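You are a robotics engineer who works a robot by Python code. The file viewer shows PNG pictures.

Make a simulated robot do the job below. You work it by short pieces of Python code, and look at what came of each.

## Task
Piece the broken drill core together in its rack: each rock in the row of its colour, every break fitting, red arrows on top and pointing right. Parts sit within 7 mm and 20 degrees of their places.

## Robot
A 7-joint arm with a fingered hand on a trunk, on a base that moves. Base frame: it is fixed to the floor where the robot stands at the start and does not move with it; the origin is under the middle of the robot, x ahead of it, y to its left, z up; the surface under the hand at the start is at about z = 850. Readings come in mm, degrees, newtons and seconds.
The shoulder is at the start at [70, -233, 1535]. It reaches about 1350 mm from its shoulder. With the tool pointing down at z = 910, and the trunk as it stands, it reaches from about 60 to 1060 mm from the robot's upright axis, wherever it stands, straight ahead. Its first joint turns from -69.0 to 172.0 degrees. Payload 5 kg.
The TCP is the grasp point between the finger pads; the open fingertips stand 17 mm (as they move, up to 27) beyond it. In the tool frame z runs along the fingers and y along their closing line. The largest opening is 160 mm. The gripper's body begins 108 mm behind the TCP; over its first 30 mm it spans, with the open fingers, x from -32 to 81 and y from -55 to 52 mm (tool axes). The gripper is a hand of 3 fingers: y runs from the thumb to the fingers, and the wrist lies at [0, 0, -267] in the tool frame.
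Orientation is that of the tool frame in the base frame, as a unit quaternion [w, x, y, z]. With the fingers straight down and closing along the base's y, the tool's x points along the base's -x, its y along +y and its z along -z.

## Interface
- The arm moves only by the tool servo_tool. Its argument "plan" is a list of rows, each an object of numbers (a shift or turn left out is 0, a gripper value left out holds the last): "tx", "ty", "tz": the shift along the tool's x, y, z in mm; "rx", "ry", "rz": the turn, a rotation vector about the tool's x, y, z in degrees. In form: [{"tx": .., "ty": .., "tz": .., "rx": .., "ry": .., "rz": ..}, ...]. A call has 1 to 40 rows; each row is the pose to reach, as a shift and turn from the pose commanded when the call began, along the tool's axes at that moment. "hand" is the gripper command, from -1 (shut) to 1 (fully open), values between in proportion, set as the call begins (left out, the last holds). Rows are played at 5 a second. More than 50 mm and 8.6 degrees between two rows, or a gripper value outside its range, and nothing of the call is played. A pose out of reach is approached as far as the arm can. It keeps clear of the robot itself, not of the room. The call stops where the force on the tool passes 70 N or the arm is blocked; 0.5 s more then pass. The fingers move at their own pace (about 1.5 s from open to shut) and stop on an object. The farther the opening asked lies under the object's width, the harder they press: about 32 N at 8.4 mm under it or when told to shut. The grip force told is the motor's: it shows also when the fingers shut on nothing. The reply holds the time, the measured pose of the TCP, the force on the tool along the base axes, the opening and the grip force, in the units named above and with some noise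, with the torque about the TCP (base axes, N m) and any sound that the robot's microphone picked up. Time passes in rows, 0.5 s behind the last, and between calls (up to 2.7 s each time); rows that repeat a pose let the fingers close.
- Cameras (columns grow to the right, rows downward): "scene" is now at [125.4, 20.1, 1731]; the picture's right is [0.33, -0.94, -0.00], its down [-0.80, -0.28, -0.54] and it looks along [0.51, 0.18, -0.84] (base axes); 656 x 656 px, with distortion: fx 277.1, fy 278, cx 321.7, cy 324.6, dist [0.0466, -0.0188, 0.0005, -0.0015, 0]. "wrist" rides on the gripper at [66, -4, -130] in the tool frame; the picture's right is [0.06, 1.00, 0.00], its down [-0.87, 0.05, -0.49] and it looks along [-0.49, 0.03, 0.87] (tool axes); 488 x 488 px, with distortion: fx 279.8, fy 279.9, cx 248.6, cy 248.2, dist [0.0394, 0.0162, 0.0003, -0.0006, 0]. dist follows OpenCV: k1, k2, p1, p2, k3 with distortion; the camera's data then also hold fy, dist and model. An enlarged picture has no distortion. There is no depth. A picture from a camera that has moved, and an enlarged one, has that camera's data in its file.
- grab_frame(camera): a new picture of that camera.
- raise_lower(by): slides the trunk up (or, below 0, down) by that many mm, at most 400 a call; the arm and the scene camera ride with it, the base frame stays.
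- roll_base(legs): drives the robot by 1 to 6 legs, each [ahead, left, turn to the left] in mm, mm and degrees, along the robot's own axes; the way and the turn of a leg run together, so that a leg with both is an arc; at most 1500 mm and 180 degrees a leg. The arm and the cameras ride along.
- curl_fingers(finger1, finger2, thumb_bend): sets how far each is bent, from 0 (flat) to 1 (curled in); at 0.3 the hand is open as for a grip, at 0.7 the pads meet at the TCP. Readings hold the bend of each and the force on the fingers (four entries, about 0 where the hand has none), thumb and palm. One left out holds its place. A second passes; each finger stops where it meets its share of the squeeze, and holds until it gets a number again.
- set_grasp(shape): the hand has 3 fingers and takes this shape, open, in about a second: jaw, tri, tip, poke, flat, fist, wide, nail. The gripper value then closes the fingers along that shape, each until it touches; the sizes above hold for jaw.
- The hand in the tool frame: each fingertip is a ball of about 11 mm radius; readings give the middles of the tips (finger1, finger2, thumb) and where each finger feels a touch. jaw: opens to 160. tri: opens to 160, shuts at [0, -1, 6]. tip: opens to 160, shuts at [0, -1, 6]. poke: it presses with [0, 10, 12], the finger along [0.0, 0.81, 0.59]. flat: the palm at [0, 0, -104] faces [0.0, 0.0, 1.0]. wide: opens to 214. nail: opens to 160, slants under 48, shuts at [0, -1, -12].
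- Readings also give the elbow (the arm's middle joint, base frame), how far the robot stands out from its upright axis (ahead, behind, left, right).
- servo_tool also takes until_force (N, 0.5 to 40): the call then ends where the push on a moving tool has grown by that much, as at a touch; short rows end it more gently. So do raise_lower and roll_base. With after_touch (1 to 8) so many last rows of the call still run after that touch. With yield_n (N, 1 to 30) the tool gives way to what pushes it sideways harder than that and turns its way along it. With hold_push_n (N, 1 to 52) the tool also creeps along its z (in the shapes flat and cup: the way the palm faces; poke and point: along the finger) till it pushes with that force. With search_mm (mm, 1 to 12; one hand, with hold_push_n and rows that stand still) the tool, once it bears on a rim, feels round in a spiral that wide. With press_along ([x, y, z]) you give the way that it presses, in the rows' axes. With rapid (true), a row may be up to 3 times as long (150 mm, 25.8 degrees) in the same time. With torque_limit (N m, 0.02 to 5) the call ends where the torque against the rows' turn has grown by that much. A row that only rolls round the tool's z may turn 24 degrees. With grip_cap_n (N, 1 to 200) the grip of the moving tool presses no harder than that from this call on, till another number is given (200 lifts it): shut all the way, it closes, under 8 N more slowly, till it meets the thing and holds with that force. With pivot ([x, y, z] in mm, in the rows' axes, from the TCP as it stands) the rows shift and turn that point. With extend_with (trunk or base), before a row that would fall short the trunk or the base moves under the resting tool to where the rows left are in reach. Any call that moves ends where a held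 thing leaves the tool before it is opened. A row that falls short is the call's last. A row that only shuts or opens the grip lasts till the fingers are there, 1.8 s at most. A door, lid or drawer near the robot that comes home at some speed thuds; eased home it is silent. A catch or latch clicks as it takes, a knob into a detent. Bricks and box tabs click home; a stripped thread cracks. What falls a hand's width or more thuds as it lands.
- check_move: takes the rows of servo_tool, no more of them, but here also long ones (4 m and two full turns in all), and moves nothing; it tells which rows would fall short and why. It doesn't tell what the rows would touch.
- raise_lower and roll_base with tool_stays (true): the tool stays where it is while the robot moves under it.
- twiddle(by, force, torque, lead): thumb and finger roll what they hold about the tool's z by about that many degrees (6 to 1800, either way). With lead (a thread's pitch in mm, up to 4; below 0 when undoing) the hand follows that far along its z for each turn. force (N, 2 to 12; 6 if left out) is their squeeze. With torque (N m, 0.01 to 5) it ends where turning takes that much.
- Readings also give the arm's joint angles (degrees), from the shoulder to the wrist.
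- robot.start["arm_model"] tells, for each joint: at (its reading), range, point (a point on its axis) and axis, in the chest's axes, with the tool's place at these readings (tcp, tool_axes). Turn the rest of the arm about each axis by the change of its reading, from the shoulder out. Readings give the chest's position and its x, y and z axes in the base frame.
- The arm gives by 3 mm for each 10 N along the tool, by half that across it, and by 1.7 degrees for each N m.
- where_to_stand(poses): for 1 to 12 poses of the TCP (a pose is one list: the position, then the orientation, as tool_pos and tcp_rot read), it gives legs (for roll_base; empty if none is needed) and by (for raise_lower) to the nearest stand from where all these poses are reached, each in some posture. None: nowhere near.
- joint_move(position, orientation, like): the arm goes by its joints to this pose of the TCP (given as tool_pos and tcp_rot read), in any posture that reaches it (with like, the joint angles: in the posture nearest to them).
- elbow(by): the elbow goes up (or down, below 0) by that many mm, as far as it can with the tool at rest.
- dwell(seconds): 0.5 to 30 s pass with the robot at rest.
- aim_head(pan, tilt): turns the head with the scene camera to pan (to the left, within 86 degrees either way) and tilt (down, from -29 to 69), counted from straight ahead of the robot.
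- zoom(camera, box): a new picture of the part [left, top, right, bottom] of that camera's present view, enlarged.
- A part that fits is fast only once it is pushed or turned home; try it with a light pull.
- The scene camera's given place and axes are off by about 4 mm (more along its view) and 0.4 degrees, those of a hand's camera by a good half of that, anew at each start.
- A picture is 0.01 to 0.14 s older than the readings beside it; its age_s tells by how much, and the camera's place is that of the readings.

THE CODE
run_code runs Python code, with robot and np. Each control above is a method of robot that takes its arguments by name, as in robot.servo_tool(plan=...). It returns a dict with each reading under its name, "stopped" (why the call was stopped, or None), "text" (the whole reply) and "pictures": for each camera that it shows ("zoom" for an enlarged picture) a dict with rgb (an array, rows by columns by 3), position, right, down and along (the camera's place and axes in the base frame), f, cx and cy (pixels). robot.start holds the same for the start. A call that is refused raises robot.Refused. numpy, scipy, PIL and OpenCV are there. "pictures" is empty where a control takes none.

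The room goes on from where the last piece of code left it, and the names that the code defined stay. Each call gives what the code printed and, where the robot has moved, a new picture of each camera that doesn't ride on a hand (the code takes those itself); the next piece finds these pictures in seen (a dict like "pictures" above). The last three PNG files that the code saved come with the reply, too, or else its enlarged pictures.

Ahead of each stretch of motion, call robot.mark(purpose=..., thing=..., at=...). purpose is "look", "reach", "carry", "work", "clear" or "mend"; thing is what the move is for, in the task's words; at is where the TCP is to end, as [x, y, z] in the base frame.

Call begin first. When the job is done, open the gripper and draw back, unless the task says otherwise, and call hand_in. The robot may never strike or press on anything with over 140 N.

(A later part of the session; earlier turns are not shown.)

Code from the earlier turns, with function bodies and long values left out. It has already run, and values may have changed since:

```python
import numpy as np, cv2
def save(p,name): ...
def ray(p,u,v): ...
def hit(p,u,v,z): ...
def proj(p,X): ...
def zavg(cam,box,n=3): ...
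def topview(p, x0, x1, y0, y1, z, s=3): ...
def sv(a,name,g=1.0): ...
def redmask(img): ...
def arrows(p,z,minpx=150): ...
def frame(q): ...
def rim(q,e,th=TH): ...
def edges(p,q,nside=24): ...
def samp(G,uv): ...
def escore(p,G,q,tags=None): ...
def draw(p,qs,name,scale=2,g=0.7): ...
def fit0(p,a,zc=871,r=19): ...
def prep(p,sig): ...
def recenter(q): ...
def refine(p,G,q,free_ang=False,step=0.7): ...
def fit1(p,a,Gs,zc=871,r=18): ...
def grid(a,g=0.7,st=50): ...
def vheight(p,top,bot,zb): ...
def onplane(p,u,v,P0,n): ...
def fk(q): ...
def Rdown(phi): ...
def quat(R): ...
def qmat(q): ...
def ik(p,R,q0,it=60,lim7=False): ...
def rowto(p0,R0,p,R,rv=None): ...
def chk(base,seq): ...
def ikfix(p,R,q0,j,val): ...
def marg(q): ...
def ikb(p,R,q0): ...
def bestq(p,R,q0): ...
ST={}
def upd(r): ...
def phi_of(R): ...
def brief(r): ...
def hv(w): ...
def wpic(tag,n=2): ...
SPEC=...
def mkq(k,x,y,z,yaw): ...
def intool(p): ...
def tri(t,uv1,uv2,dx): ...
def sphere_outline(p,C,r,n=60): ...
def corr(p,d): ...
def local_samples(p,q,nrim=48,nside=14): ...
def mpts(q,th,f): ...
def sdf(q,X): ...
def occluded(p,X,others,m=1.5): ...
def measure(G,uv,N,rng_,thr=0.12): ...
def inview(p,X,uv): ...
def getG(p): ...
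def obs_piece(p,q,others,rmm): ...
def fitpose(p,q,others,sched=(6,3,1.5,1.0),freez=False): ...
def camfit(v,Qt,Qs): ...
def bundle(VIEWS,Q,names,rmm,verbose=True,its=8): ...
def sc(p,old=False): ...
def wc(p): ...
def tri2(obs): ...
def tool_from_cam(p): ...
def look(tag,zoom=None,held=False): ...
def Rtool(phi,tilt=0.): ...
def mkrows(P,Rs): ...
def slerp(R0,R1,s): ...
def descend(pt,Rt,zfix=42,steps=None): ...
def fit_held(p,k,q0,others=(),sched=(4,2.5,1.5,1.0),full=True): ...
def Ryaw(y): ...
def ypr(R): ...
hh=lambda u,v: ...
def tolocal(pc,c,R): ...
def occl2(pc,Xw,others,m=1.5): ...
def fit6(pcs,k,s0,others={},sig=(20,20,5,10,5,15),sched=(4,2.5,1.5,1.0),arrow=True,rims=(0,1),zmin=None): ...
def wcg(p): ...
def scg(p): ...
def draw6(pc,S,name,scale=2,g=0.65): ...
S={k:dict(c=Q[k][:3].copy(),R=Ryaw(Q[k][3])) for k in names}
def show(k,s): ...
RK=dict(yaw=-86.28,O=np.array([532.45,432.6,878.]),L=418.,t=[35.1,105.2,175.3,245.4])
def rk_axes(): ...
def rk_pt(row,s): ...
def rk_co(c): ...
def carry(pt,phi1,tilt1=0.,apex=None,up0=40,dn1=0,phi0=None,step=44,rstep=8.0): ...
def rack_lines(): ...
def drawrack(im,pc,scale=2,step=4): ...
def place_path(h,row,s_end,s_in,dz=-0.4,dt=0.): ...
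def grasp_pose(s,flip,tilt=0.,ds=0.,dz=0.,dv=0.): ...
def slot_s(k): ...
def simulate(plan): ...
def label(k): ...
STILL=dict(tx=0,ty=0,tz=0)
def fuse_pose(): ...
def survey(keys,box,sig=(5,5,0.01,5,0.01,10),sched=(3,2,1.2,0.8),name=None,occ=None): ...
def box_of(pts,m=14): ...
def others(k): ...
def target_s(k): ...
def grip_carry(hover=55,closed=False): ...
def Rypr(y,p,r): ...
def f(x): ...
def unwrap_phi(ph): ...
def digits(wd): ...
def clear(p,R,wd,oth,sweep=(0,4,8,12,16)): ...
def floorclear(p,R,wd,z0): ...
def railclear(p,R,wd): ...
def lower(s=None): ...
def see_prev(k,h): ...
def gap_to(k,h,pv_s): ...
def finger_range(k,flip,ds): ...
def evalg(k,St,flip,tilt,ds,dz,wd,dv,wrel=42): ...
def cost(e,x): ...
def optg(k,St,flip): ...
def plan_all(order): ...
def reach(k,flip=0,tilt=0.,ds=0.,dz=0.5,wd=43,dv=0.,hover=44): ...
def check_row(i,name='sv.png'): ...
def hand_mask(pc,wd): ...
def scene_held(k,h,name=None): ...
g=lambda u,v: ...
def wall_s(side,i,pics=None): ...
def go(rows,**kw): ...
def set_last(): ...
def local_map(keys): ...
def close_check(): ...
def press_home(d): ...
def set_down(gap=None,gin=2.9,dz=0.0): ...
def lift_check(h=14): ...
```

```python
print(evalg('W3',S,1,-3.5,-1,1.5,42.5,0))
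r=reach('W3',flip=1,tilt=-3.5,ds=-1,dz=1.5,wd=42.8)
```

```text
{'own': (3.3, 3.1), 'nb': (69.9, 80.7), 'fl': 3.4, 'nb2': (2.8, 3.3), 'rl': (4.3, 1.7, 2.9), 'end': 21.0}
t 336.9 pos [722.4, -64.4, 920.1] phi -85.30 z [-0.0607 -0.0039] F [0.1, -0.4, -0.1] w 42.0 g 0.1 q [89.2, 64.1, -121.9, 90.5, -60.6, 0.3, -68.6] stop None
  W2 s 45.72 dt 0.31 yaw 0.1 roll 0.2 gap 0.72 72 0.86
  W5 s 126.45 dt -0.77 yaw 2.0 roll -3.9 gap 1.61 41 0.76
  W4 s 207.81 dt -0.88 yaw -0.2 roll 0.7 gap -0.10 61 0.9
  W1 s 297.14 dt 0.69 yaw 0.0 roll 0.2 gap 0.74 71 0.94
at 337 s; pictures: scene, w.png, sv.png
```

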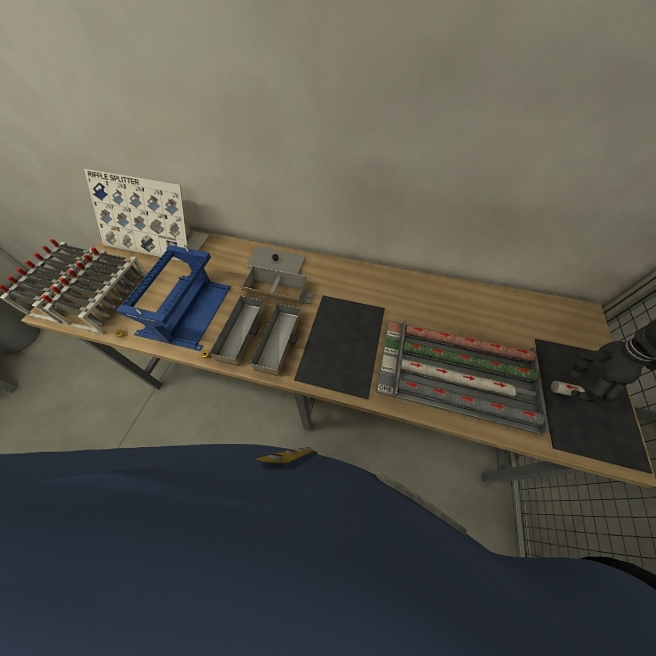

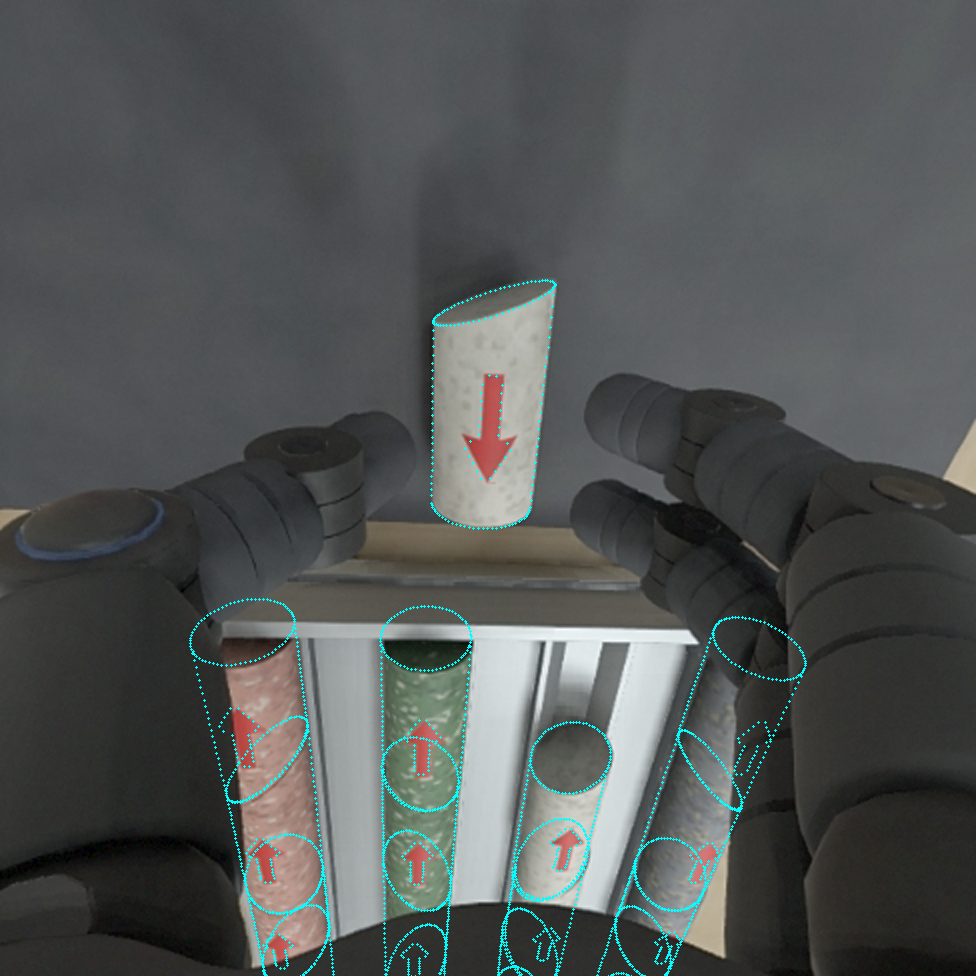

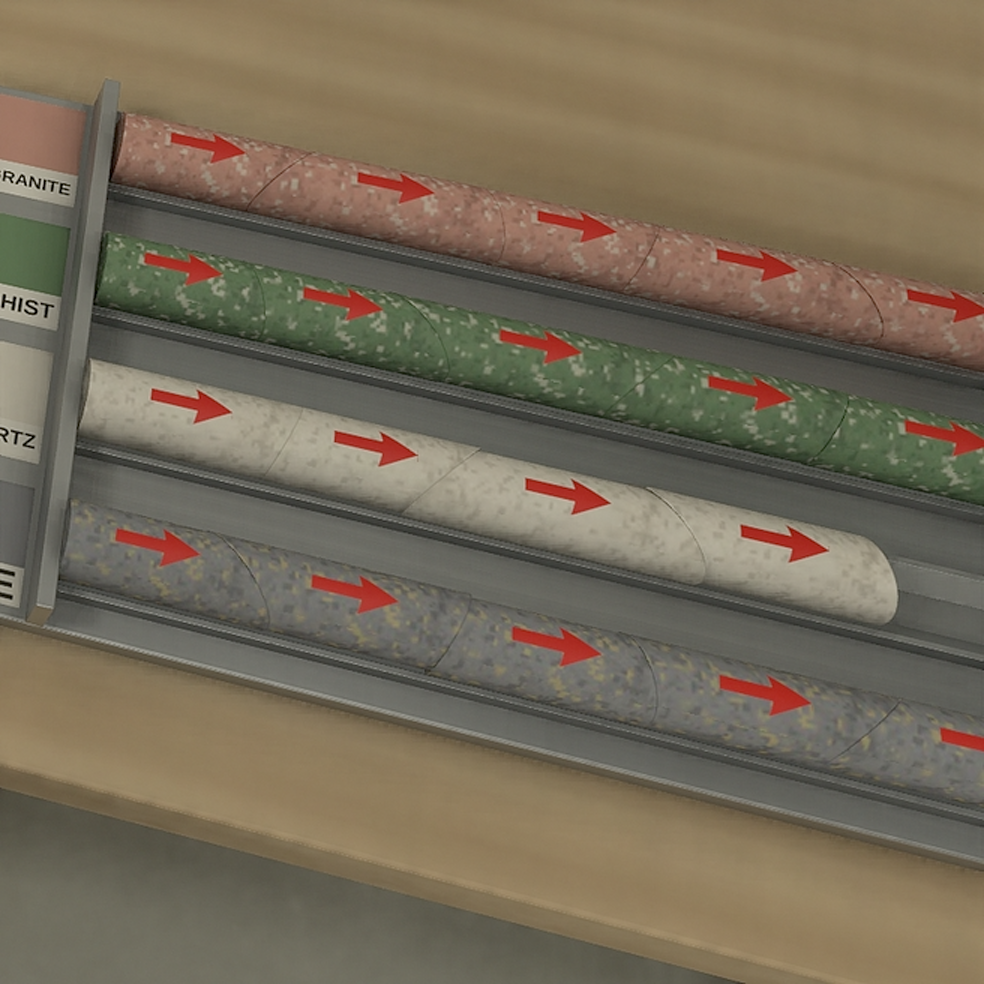

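```python
lower();close_check();r=grip_carry(closed=True)
```

```text
map W3 [722.84 -63.   871.2 ] ypr [94.58  0.    0.  ] None 0 0
seen W3 [722.45 -63.7  871.3 ] ypr [94.62  0.   -0.14] 108 0.06 0.96
t 339.2 pos [722.7, -62.1, 879.9] phi -85.22 z [-0.0606 -0.0039] F [-0.7, 0.1, 0.2] w 42.0 g 0.1 q [85.4, 62.3, -121.8, 87.7, -57.2, 0.1, -69.2] stop None
in tool [-0.66 -0.28  7.79] want [-1.   -0.79  7.  ] roll -0.1 inl 0.95 fingerF [0.0, 0.1, 0.1, 0.1, 0.0, 0.0] None
t 340.1 pos [722.7, -62.2, 879.5] phi -85.22 z [-0.0608 -0.0011] F [-1.1, 0.7, 0.2] w 30.5 g 19.8 q [85.3, 62.3, -121.8, 87.7, -57.2, 0.1, -69.2] stop None
[[14.5, 18.0, 6.2], [-15.2, 18.2, 5.9], [-0.1, -18.7, 4.8]] [6.5, 6.4, 0.0, 0.0, 13.1, 0.0] [[14.2, 26.4, 5.2], [-14.6, 25.9, 5.6], [-1.0, -27.3, 4.5]]
gripped [722.94 -63.66 872.2 ] ypr [94.65  0.06 -0.38] 103 0.061 0.94
in tool [-0.73 -0.17  7.34]
t 346.4 pos [660.3, 65.8, 939.2] phi 94.05 z [0.058  0.0006] F [0.1, 0.3, -1.0] w 30.6 g 19.6 q [78.8, 68.9, -106.5, 111.5, -63.4, -15.7, 125.4] stop None
touch [[15.0, 17.8, 6.3], [-15.5, 18.0, 3.8], [0.4, -18.7, 4.6]]
held W3 [662.04  63.78 931.17] ypr [-85.8   -0.06  -1.21] 103 0.072 0.96
in tool [-0.88  0.04  7.3 ] rack [376.45 105.39  53.17]
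at 346 s; pictures: scene, low.png, w.png
```

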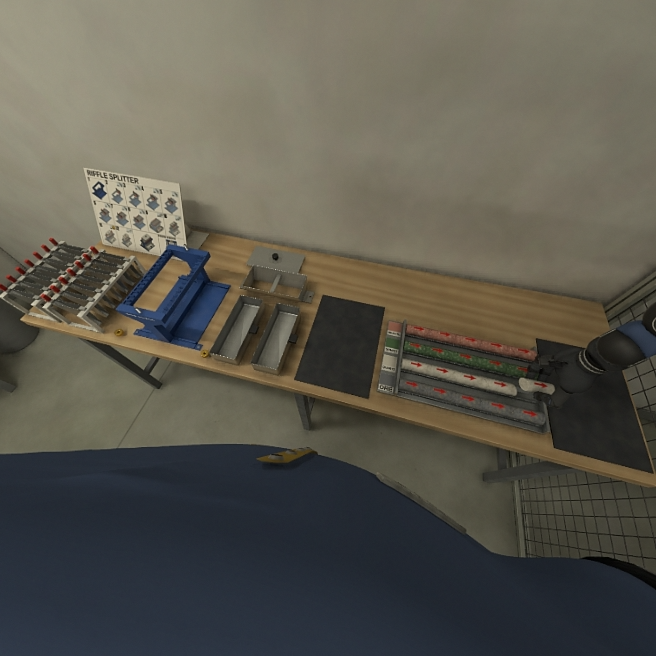

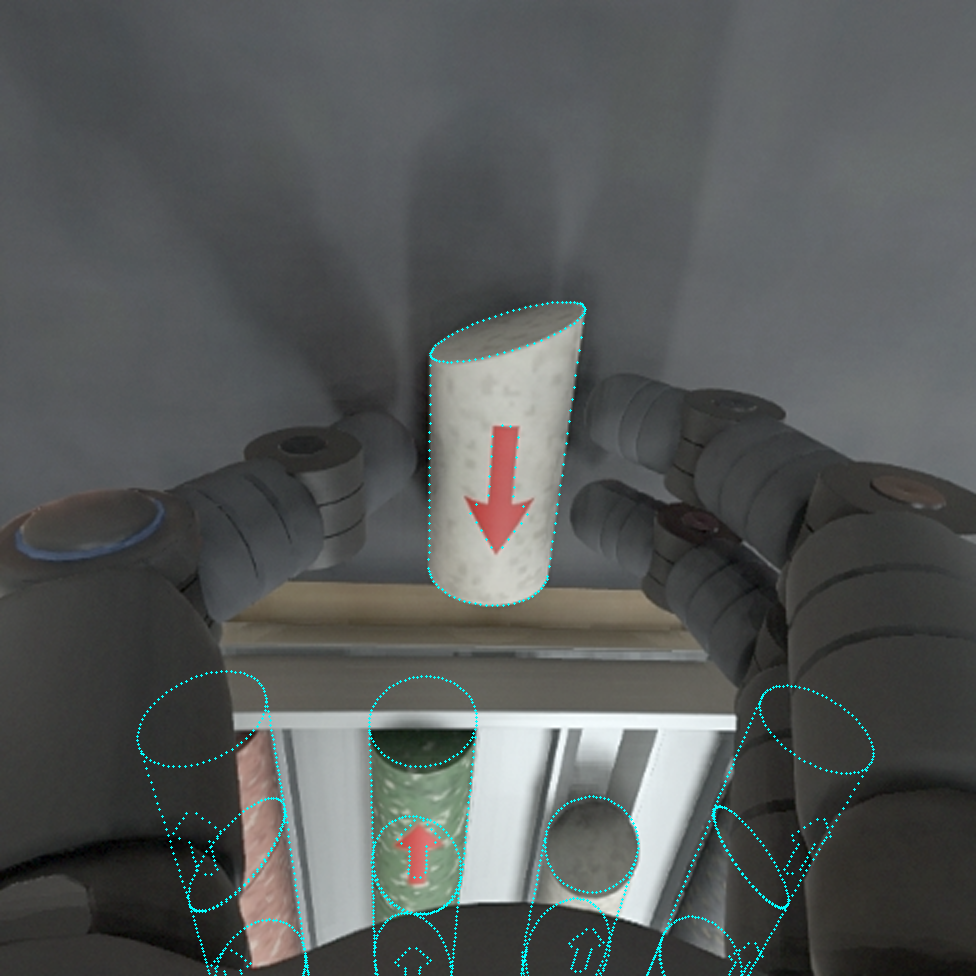

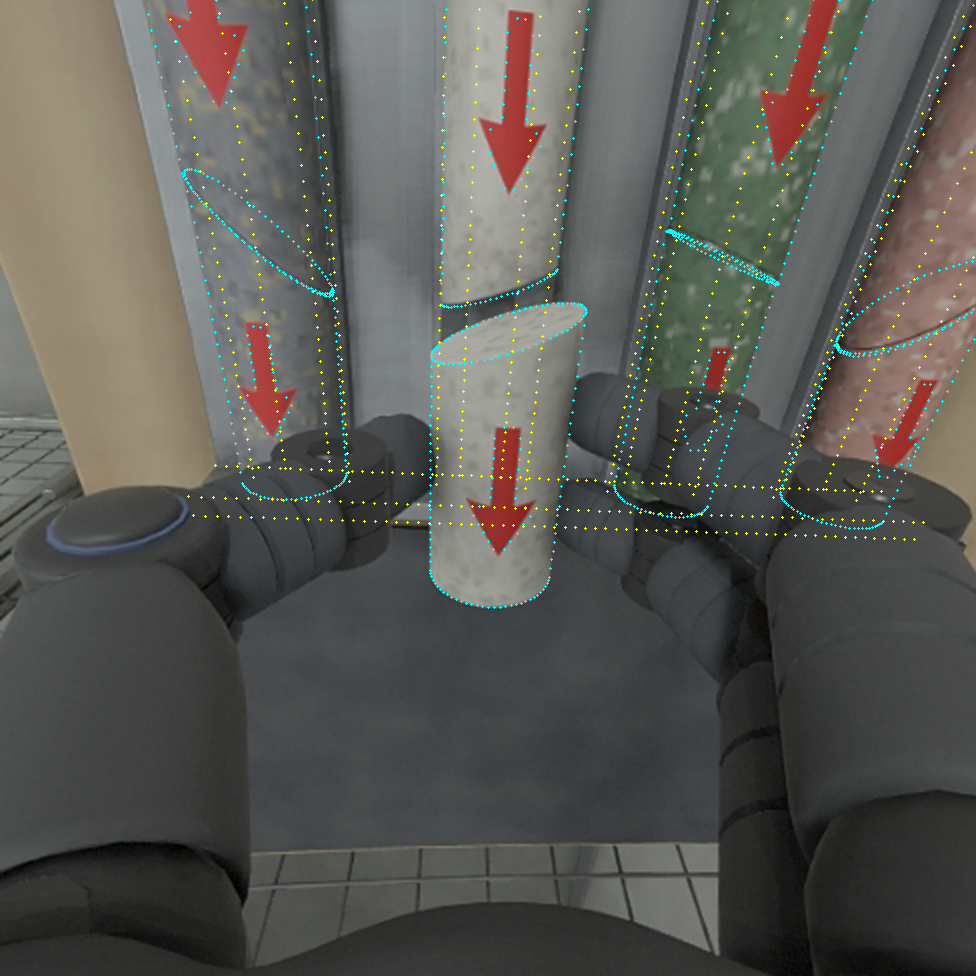

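```python
r=set_last()
```

```text
wall not seen None
held: wrist [376.45 105.39  53.77] scene [377.5  105.33  52.89] 53 0.96 ('prev', array([297.21, 106.  ,   0.  ]), 71, 0.93)
slack 7.78
t 349.4 pos [661.9, 69.1, 886.9] phi 93.41 z [0.0804 0.0066] F [0.0, -0.5, 1.1] w 30.6 g 19.9 q [74.4, 67.3, -107.8, 108.5, -56.9, -18.4, 123.4] stop None
set W3 [662.04  65.46 878.5 ] ypr [-86.56  -0.01   1.08] 97 0.1 0.87
rack wrist [374.78 105.5    0.5 ] scene [375.04 105.33   0.19] 63 aim s 374.22 ('prev', array([297.08, 105.75,  -0.  ]), 'gap', 0.36) in tool [-0.95 -0.25  7.36] tilt -4.6 [10.1, 8.9, 0.0, 0.0, 18.5, 0.0]
at 349 s; pictures: scene, sv.png, set.png
```

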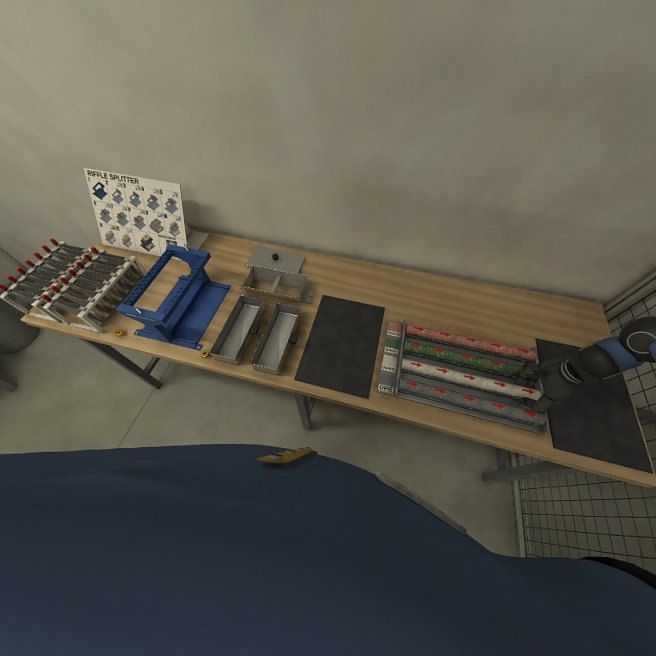

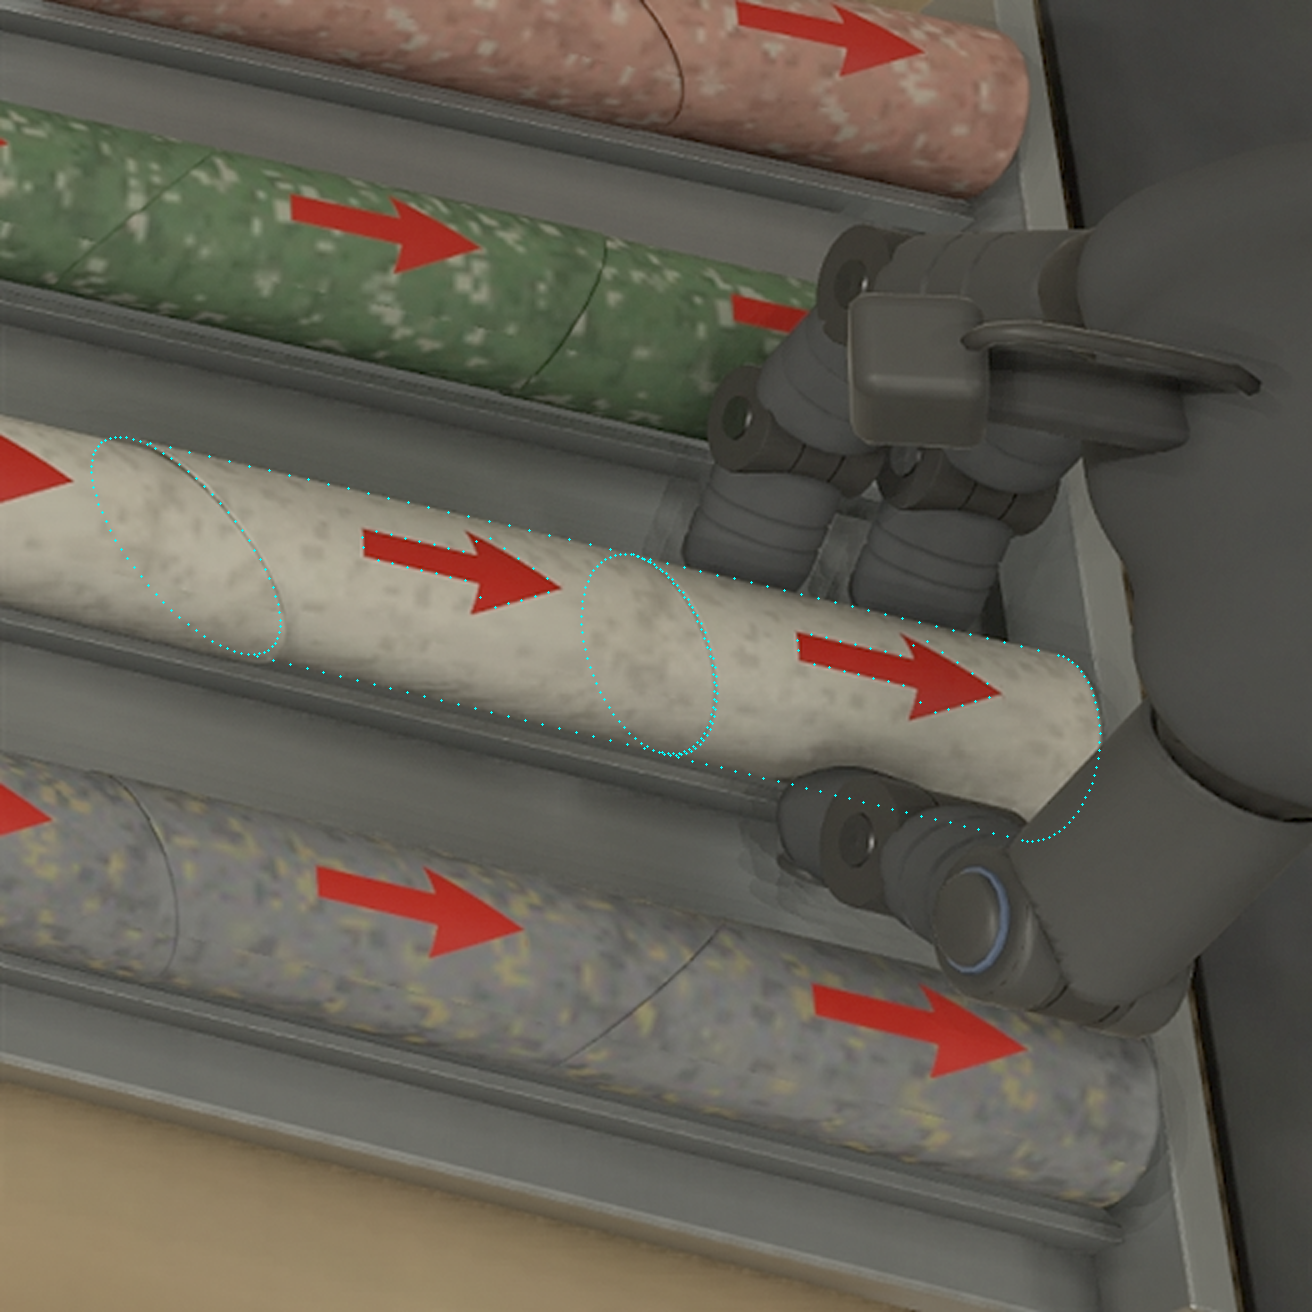

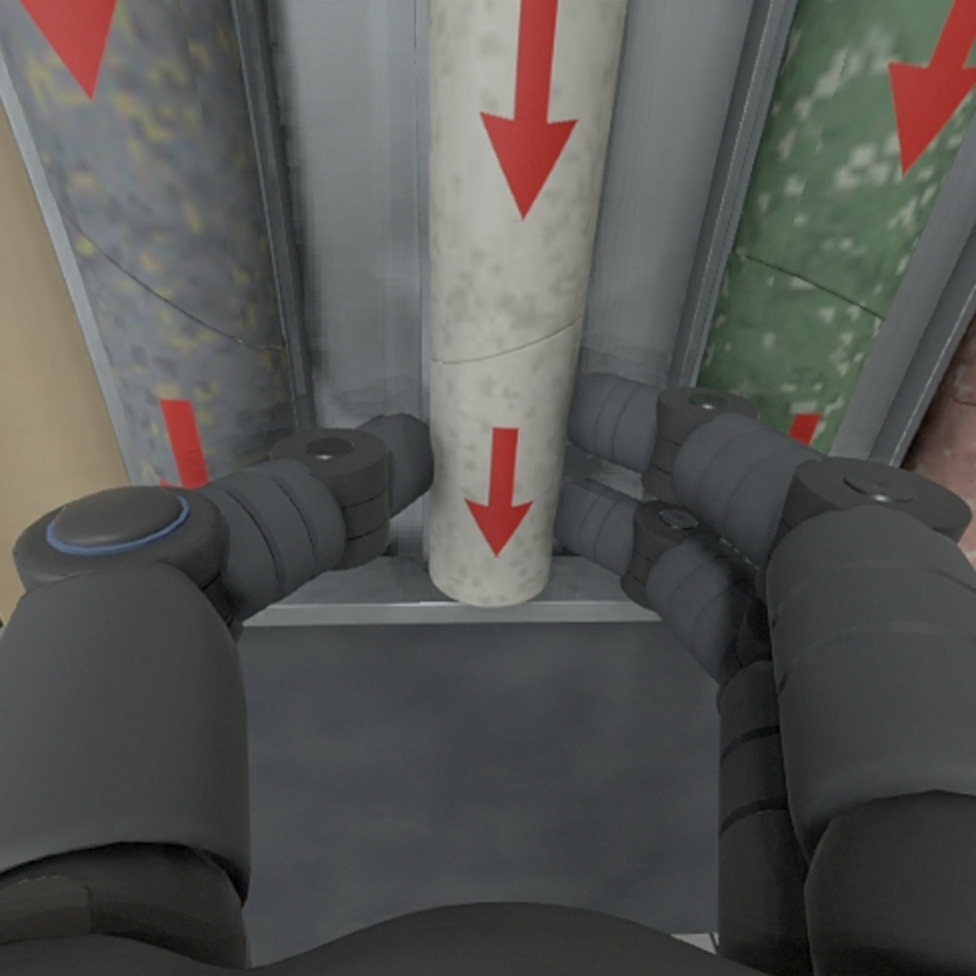

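```python
p0,R0=ST['p'],ST['R']
off=[(0,0,4),(0,0,14),(0,0,32),(0,-2,56),(0,-10,84),(0,-22,110),(0,-32,128),(0,-38,137),(0,-40,140)]
P=[p0+np.array(o,float) for o in off]
robot.mark(purpose='clear',thing=label('W3'),at=P[-1].round(1).tolist())
r=go([STILL,STILL]+mkrows(P,[R0]*len(P)),hand=hv(42))
for i in (3,2,1,0):
    print('row',i);check_row(i,'tmp.png')
pts=[rk_pt(0,-70),rk_pt(0,430),rk_pt(3,-70),rk_pt(3,430)]
p=zavg('scene',box_of(pts,10),2);sv(cv2.resize(p['rgb'],None,fx=2,fy=2,interpolation=cv2.INTER_CUBIC),'all.png',0.7)
for nm,(a,b) in dict(L=(-20,215),R=(200,430)).items():
    p=zavg('scene',box_of([rk_pt(0,a),rk_pt(0,b),rk_pt(3,a),rk_pt(3,b)],8),2);sv(cv2.resize(p['rgb'],None,fx=2,fy=2,interpolation=cv2.INTER_CUBIC),nm+'.png',0.7)
```

```text
t 352.8 pos [661.8, 28.5, 1026.8] phi 93.42 z [0.079 0.008] F [-0.2, -0.9, -0.5] w 40.8 g 0.1 q [83.9, 74.6, -102.6, 114.5, -70.0, -11.9, 124.5] stop None
row 3
P2 poorly seen (34, 0.8529411764705882, array([ 42.6, 244. ,  -0. ]))
P3 poorly seen (35, 0.9428571428571428, array([130.7, 244. ,   0. ]))
  P2 s 42.42 dt -0.34 yaw 0.0 roll 0.4 gap 2.42 55 0.89
  P3 s 130.71 dt -1.39 yaw 0.0 roll -3.2 gap 1.71 38 0.82
  P1 s 213.59 dt -1.36 yaw 0.3 roll -2.9 gap 0.33 38 0.89
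  P4 s 293.81 dt -0.97 yaw -0.1 roll -1.3 gap 0.10 38 0.95
  P5 s 377.16 dt -0.47 yaw 0.3 roll -0.4 gap 1.17 53 0.96
row 2
  G4 s 36.59 dt -0.22 yaw 0.2 roll 0.5 gap 1.59 53 0.94
  G5 s 109.26 dt 0.16 yaw 0.2 roll 0.5 gap 0.23 50 1.0
  G1 s 196.74 dt 0.74 yaw 0.0 roll 0.4 gap 0.36 51 0.94
  G3 s 287.15 dt 0.75 yaw 0.1 roll 0.3 gap 0.45 51 0.96
  G2 s 370.04 dt 0.19 yaw -0.1 roll 0.1 gap 0.60 68 0.87
row 1
  W2 s 45.86 dt 0.23 yaw 0.2 roll -0.0 gap 0.86 73 0.9
  W5 s 126.42 dt 0.38 yaw 0.3 roll -0.1 gap 0.62 42 0.95
  W4 s 207.95 dt -0.87 yaw -0.1 roll 0.7 gap 0.19 58 0.97
  W1 s 297.20 dt 0.56 yaw 0.1 roll 0.6 gap 0.48 51 0.9
  W3 s 375.13 dt 0.45 yaw -0.1 roll 0.1 gap 0.40 69 0.91
row 0
  O5 s 37.77 dt -1.78 yaw -0.5 roll -5.2 gap 0.28 79 0.82
  O1 s 120.38 dt 0.43 yaw -0.0 roll 0.0 gap 2.23 53 0.96
  O3 s 202.46 dt -0.89 yaw 0.0 roll 0.4 gap 0.06 46 0.96
  O2 s 285.02 dt -1.73 yaw 0.1 roll -4.8 gap -0.27 65 0.88
  O4 s 370.77 dt -0.11 yaw 1.5 roll -1.5 gap 0.37 61 0.85
at 353 s; pictures: scene, all.png, L.png, R.png
```

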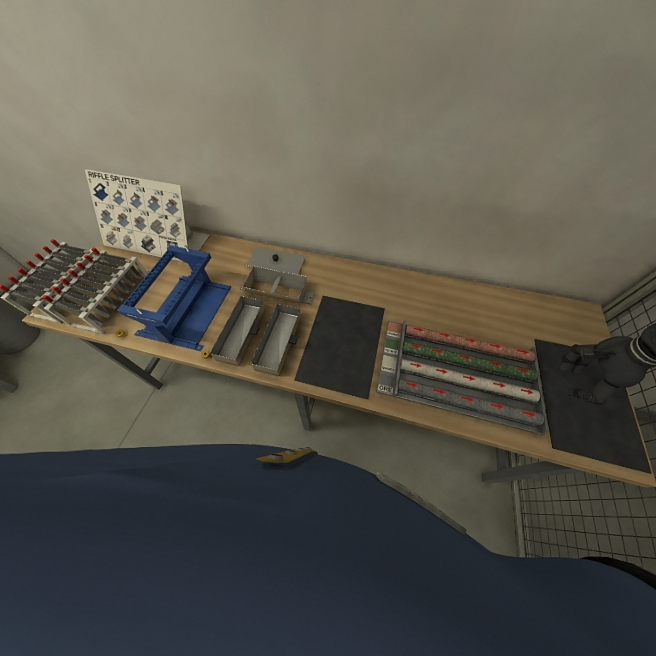

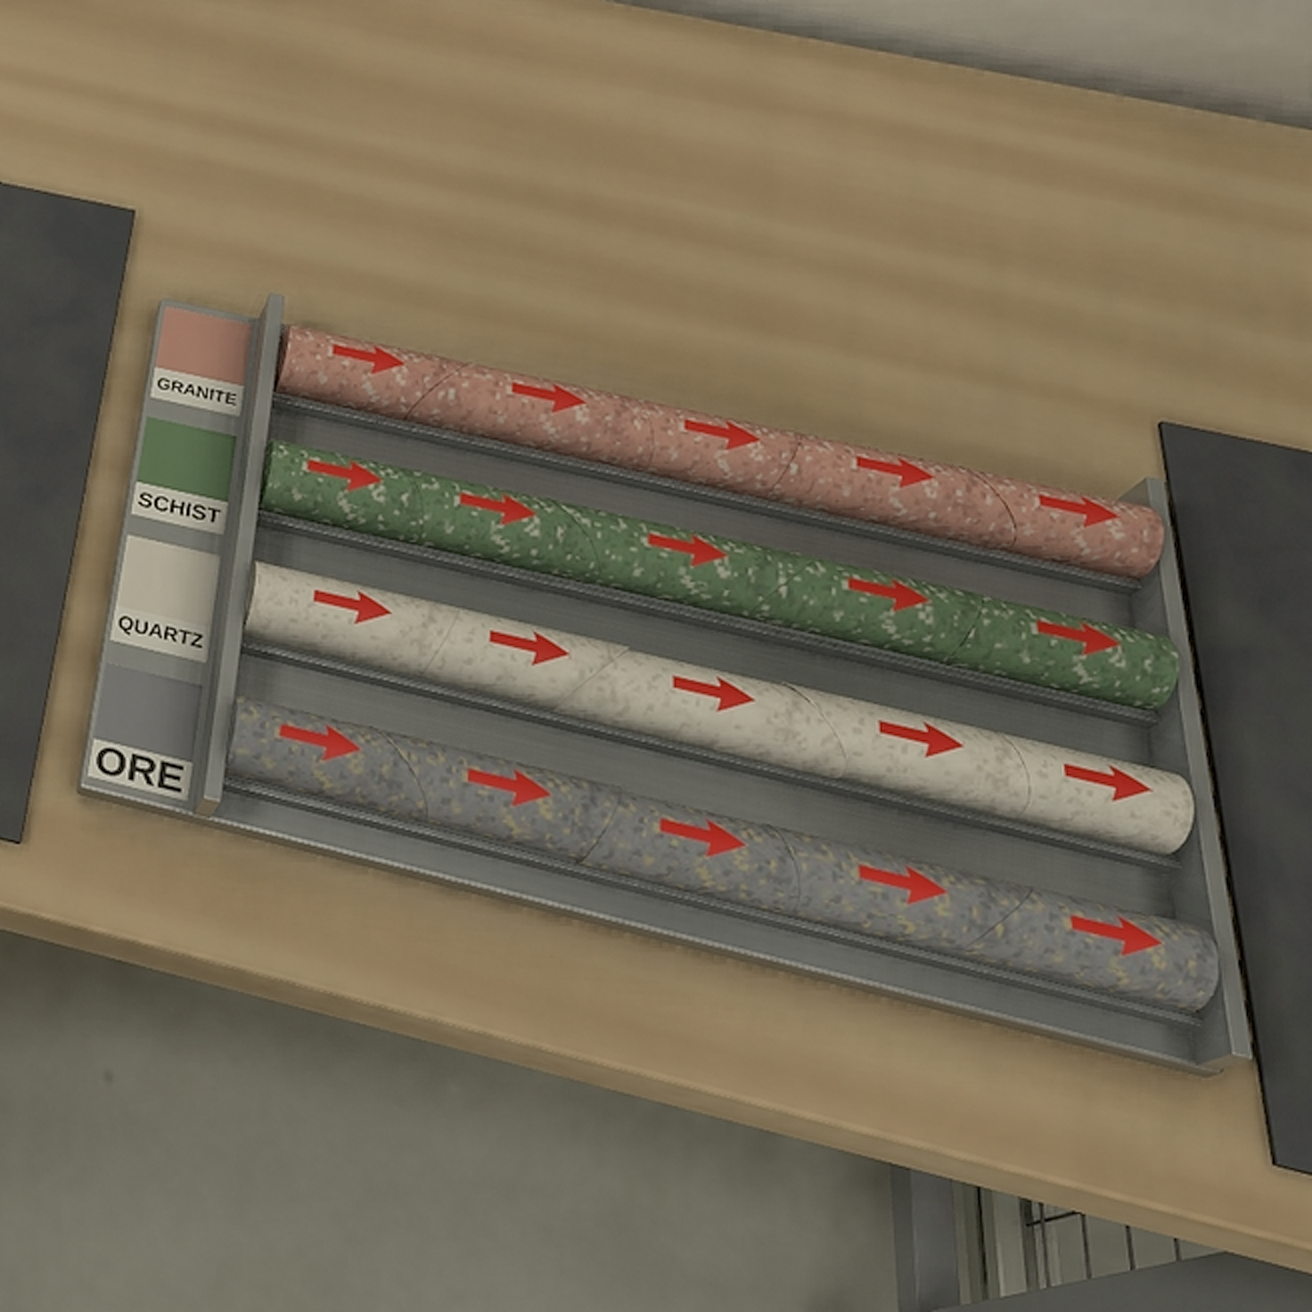

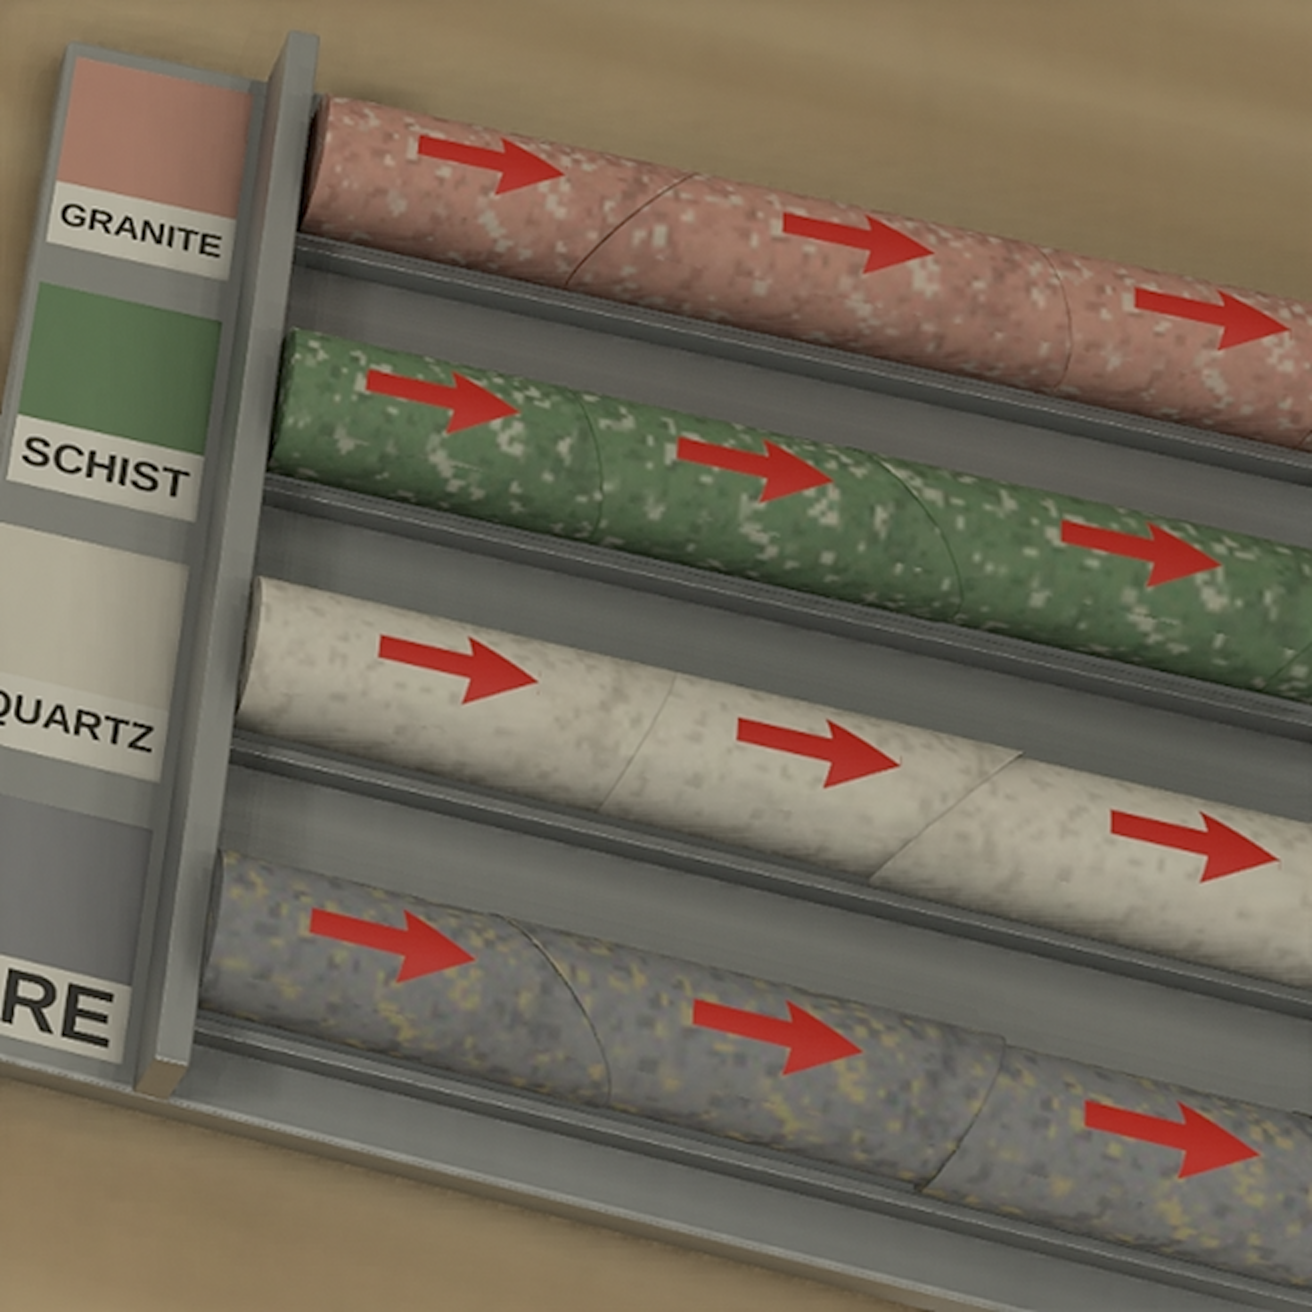

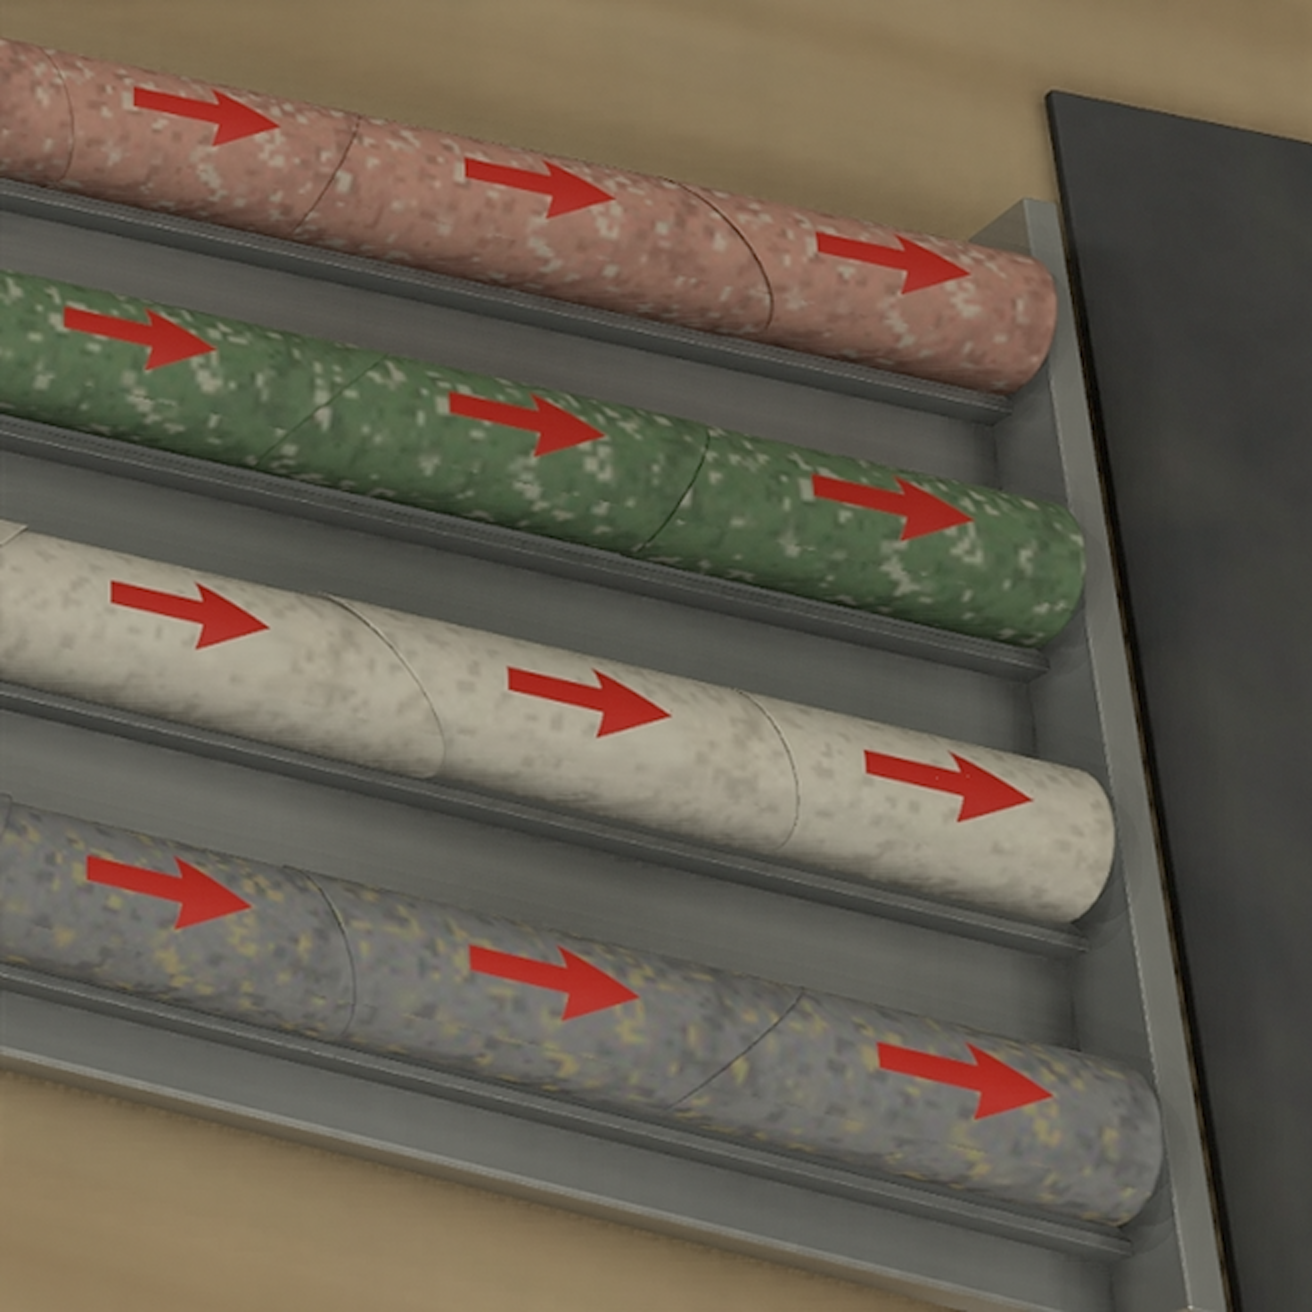

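```python
print({k:(v if np.ndim(v)==0 else np.round(v,2).tolist()) for k,v in RK.items()})
w=robot.grab_frame(camera='wrist')['pictures']['wrist']
sv(cv2.resize(w['rgb'],None,fx=2,fy=2,interpolation=cv2.INTER_CUBIC),'w.png',0.7)
```

```text
{'yaw': -86.28, 'O': [532.45, 432.6, 878.0], 'L': 417.6, 't': [35.1, 105.2, 175.3, 245.4]}
at 353 s; pictures: w.png
```

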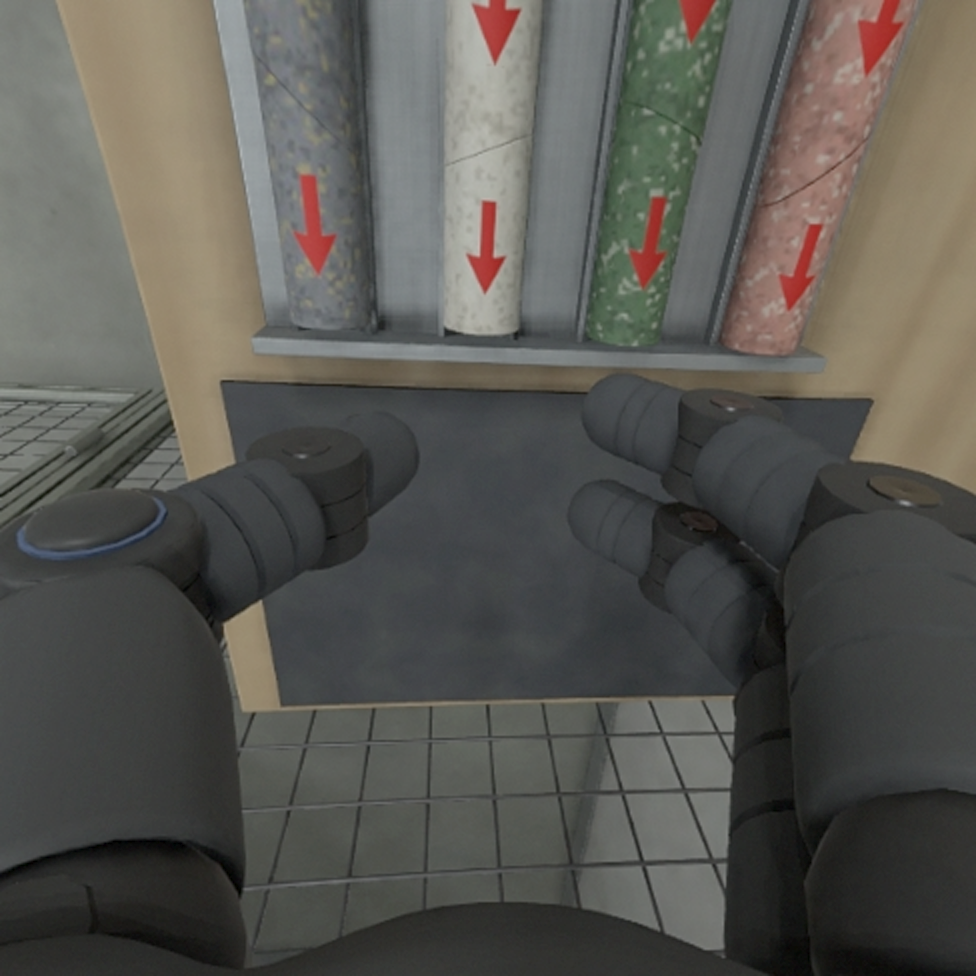

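```python
es,et=rk_axes()
res={}
for k,i,box in [('O4',0,[110,85,215,190]),('W3',1,[190,85,295,190]),('G2',2,[265,90,370,195]),('P5',3,[335,95,440,200])]:
    look('end'+k,zoom=box);z=dict(wcg(ST['wz']));z['mask']=None
    s0=dict(c=rk_pt(i,rk_co(S[k]['c'])[0]),R=Ryaw(RK['yaw']))
    s=fit6([z],k,s0,{},sig=(3,3,0.3,1,0.01,3),sched=(6,4,2,1.2))
    send=rk_co(s['c'])[0]+SPEC[k][2]/2
    # edge profile across the wall, on the plane z=885
    ts=np.r_[RK['t'][i]+np.arange(-30,-21,0.5),RK['t'][i]+np.arange(21,30,0.5)] if i!=0 else RK['t'][i]+np.r_[np.arange(-30,-21,0.5),np.arange(21,30,0.5)]
    ss=np.arange(405,432,0.1);g=ST['wz']['rgb'].astype(np.float32).mean(2)
    pr=[]
    for s_ in ss:
        X=np.array([RK['O']*[1,1,0]+et*t+es*s_+[0,0,885] for t in ts]);uv=proj(z,X);pr.append(cv2.remap(g,uv[None,:,0].astype(np.float32),uv[None,:,1].astype(np.float32),cv2.INTER_LINEAR).mean())
    from scipy.ndimage import gaussian_filter1d as gf
    d=gf(np.array(pr),2.5,order=1);pk=[(round(ss[a],2),round(float(d[a]),1)) for a in range(2,len(d)-2) if abs(d[a])==np.abs(d[a-2:a+3]).max() and abs(d[a])>0.5]
    print(k,rk_co(s['c']).round(2),ypr(s['R']).round(1),s['n'],round(s['inl'],2),'end',round(send,2),'edges',pk,'cam',rk_co(z['position']).round(1))
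    res[k]=cv2.resize(ST['wz']['rgb'],(600,600),interpolation=cv2.INTER_CUBIC)
sv(np.vstack([np.hstack([res['O4'],res['W3']]),np.hstack([res['G2'],res['P5']])]),'ends.png',0.7)
```

```text
O4 [368.49  35.89  -0.04] [-85.9  -0.    1. ] 69 0.93 end 408.49 edges [(411.3, 0.8), (412.5, 0.5), (416.4, 8.2), (417.2, -3.3), (423.5, -6.7), (424.2, 1.3)] cam [346.4  88.3 276. ]
W3 [372.83 106.    -0.01] [-86.4  -0.    0.4] 74 0.89 end 407.83 edges [(406.9, -0.5), (408.1, -1.0), (410.5, -0.9), (411.2, 1.0), (416.1, 6.6), (417.2, -1.5), (423.5, -5.9), (426.8, 0.5)] cam [346.4  88.3 276. ]
G2 [367.91 175.9    0.07] [-86.5  -0.    0.2] 71 0.87 end 410.41 edges [(406.7, -0.6), (408.0, -0.8), (411.1, 0.7), (412.4, 0.5), (416.1, 5.2), (417.1, -0.7), (423.5, -4.3)] cam [346.4  88.3 276. ]
P5 [375.   245.65   0.12] [-86.5  -0.    0.2] 87 0.93 end 412.5 edges [(416.0, 3.4), (423.4, -2.4)] cam [346.4  88.3 276. ]
at 353 s; pictures: ends.png
```

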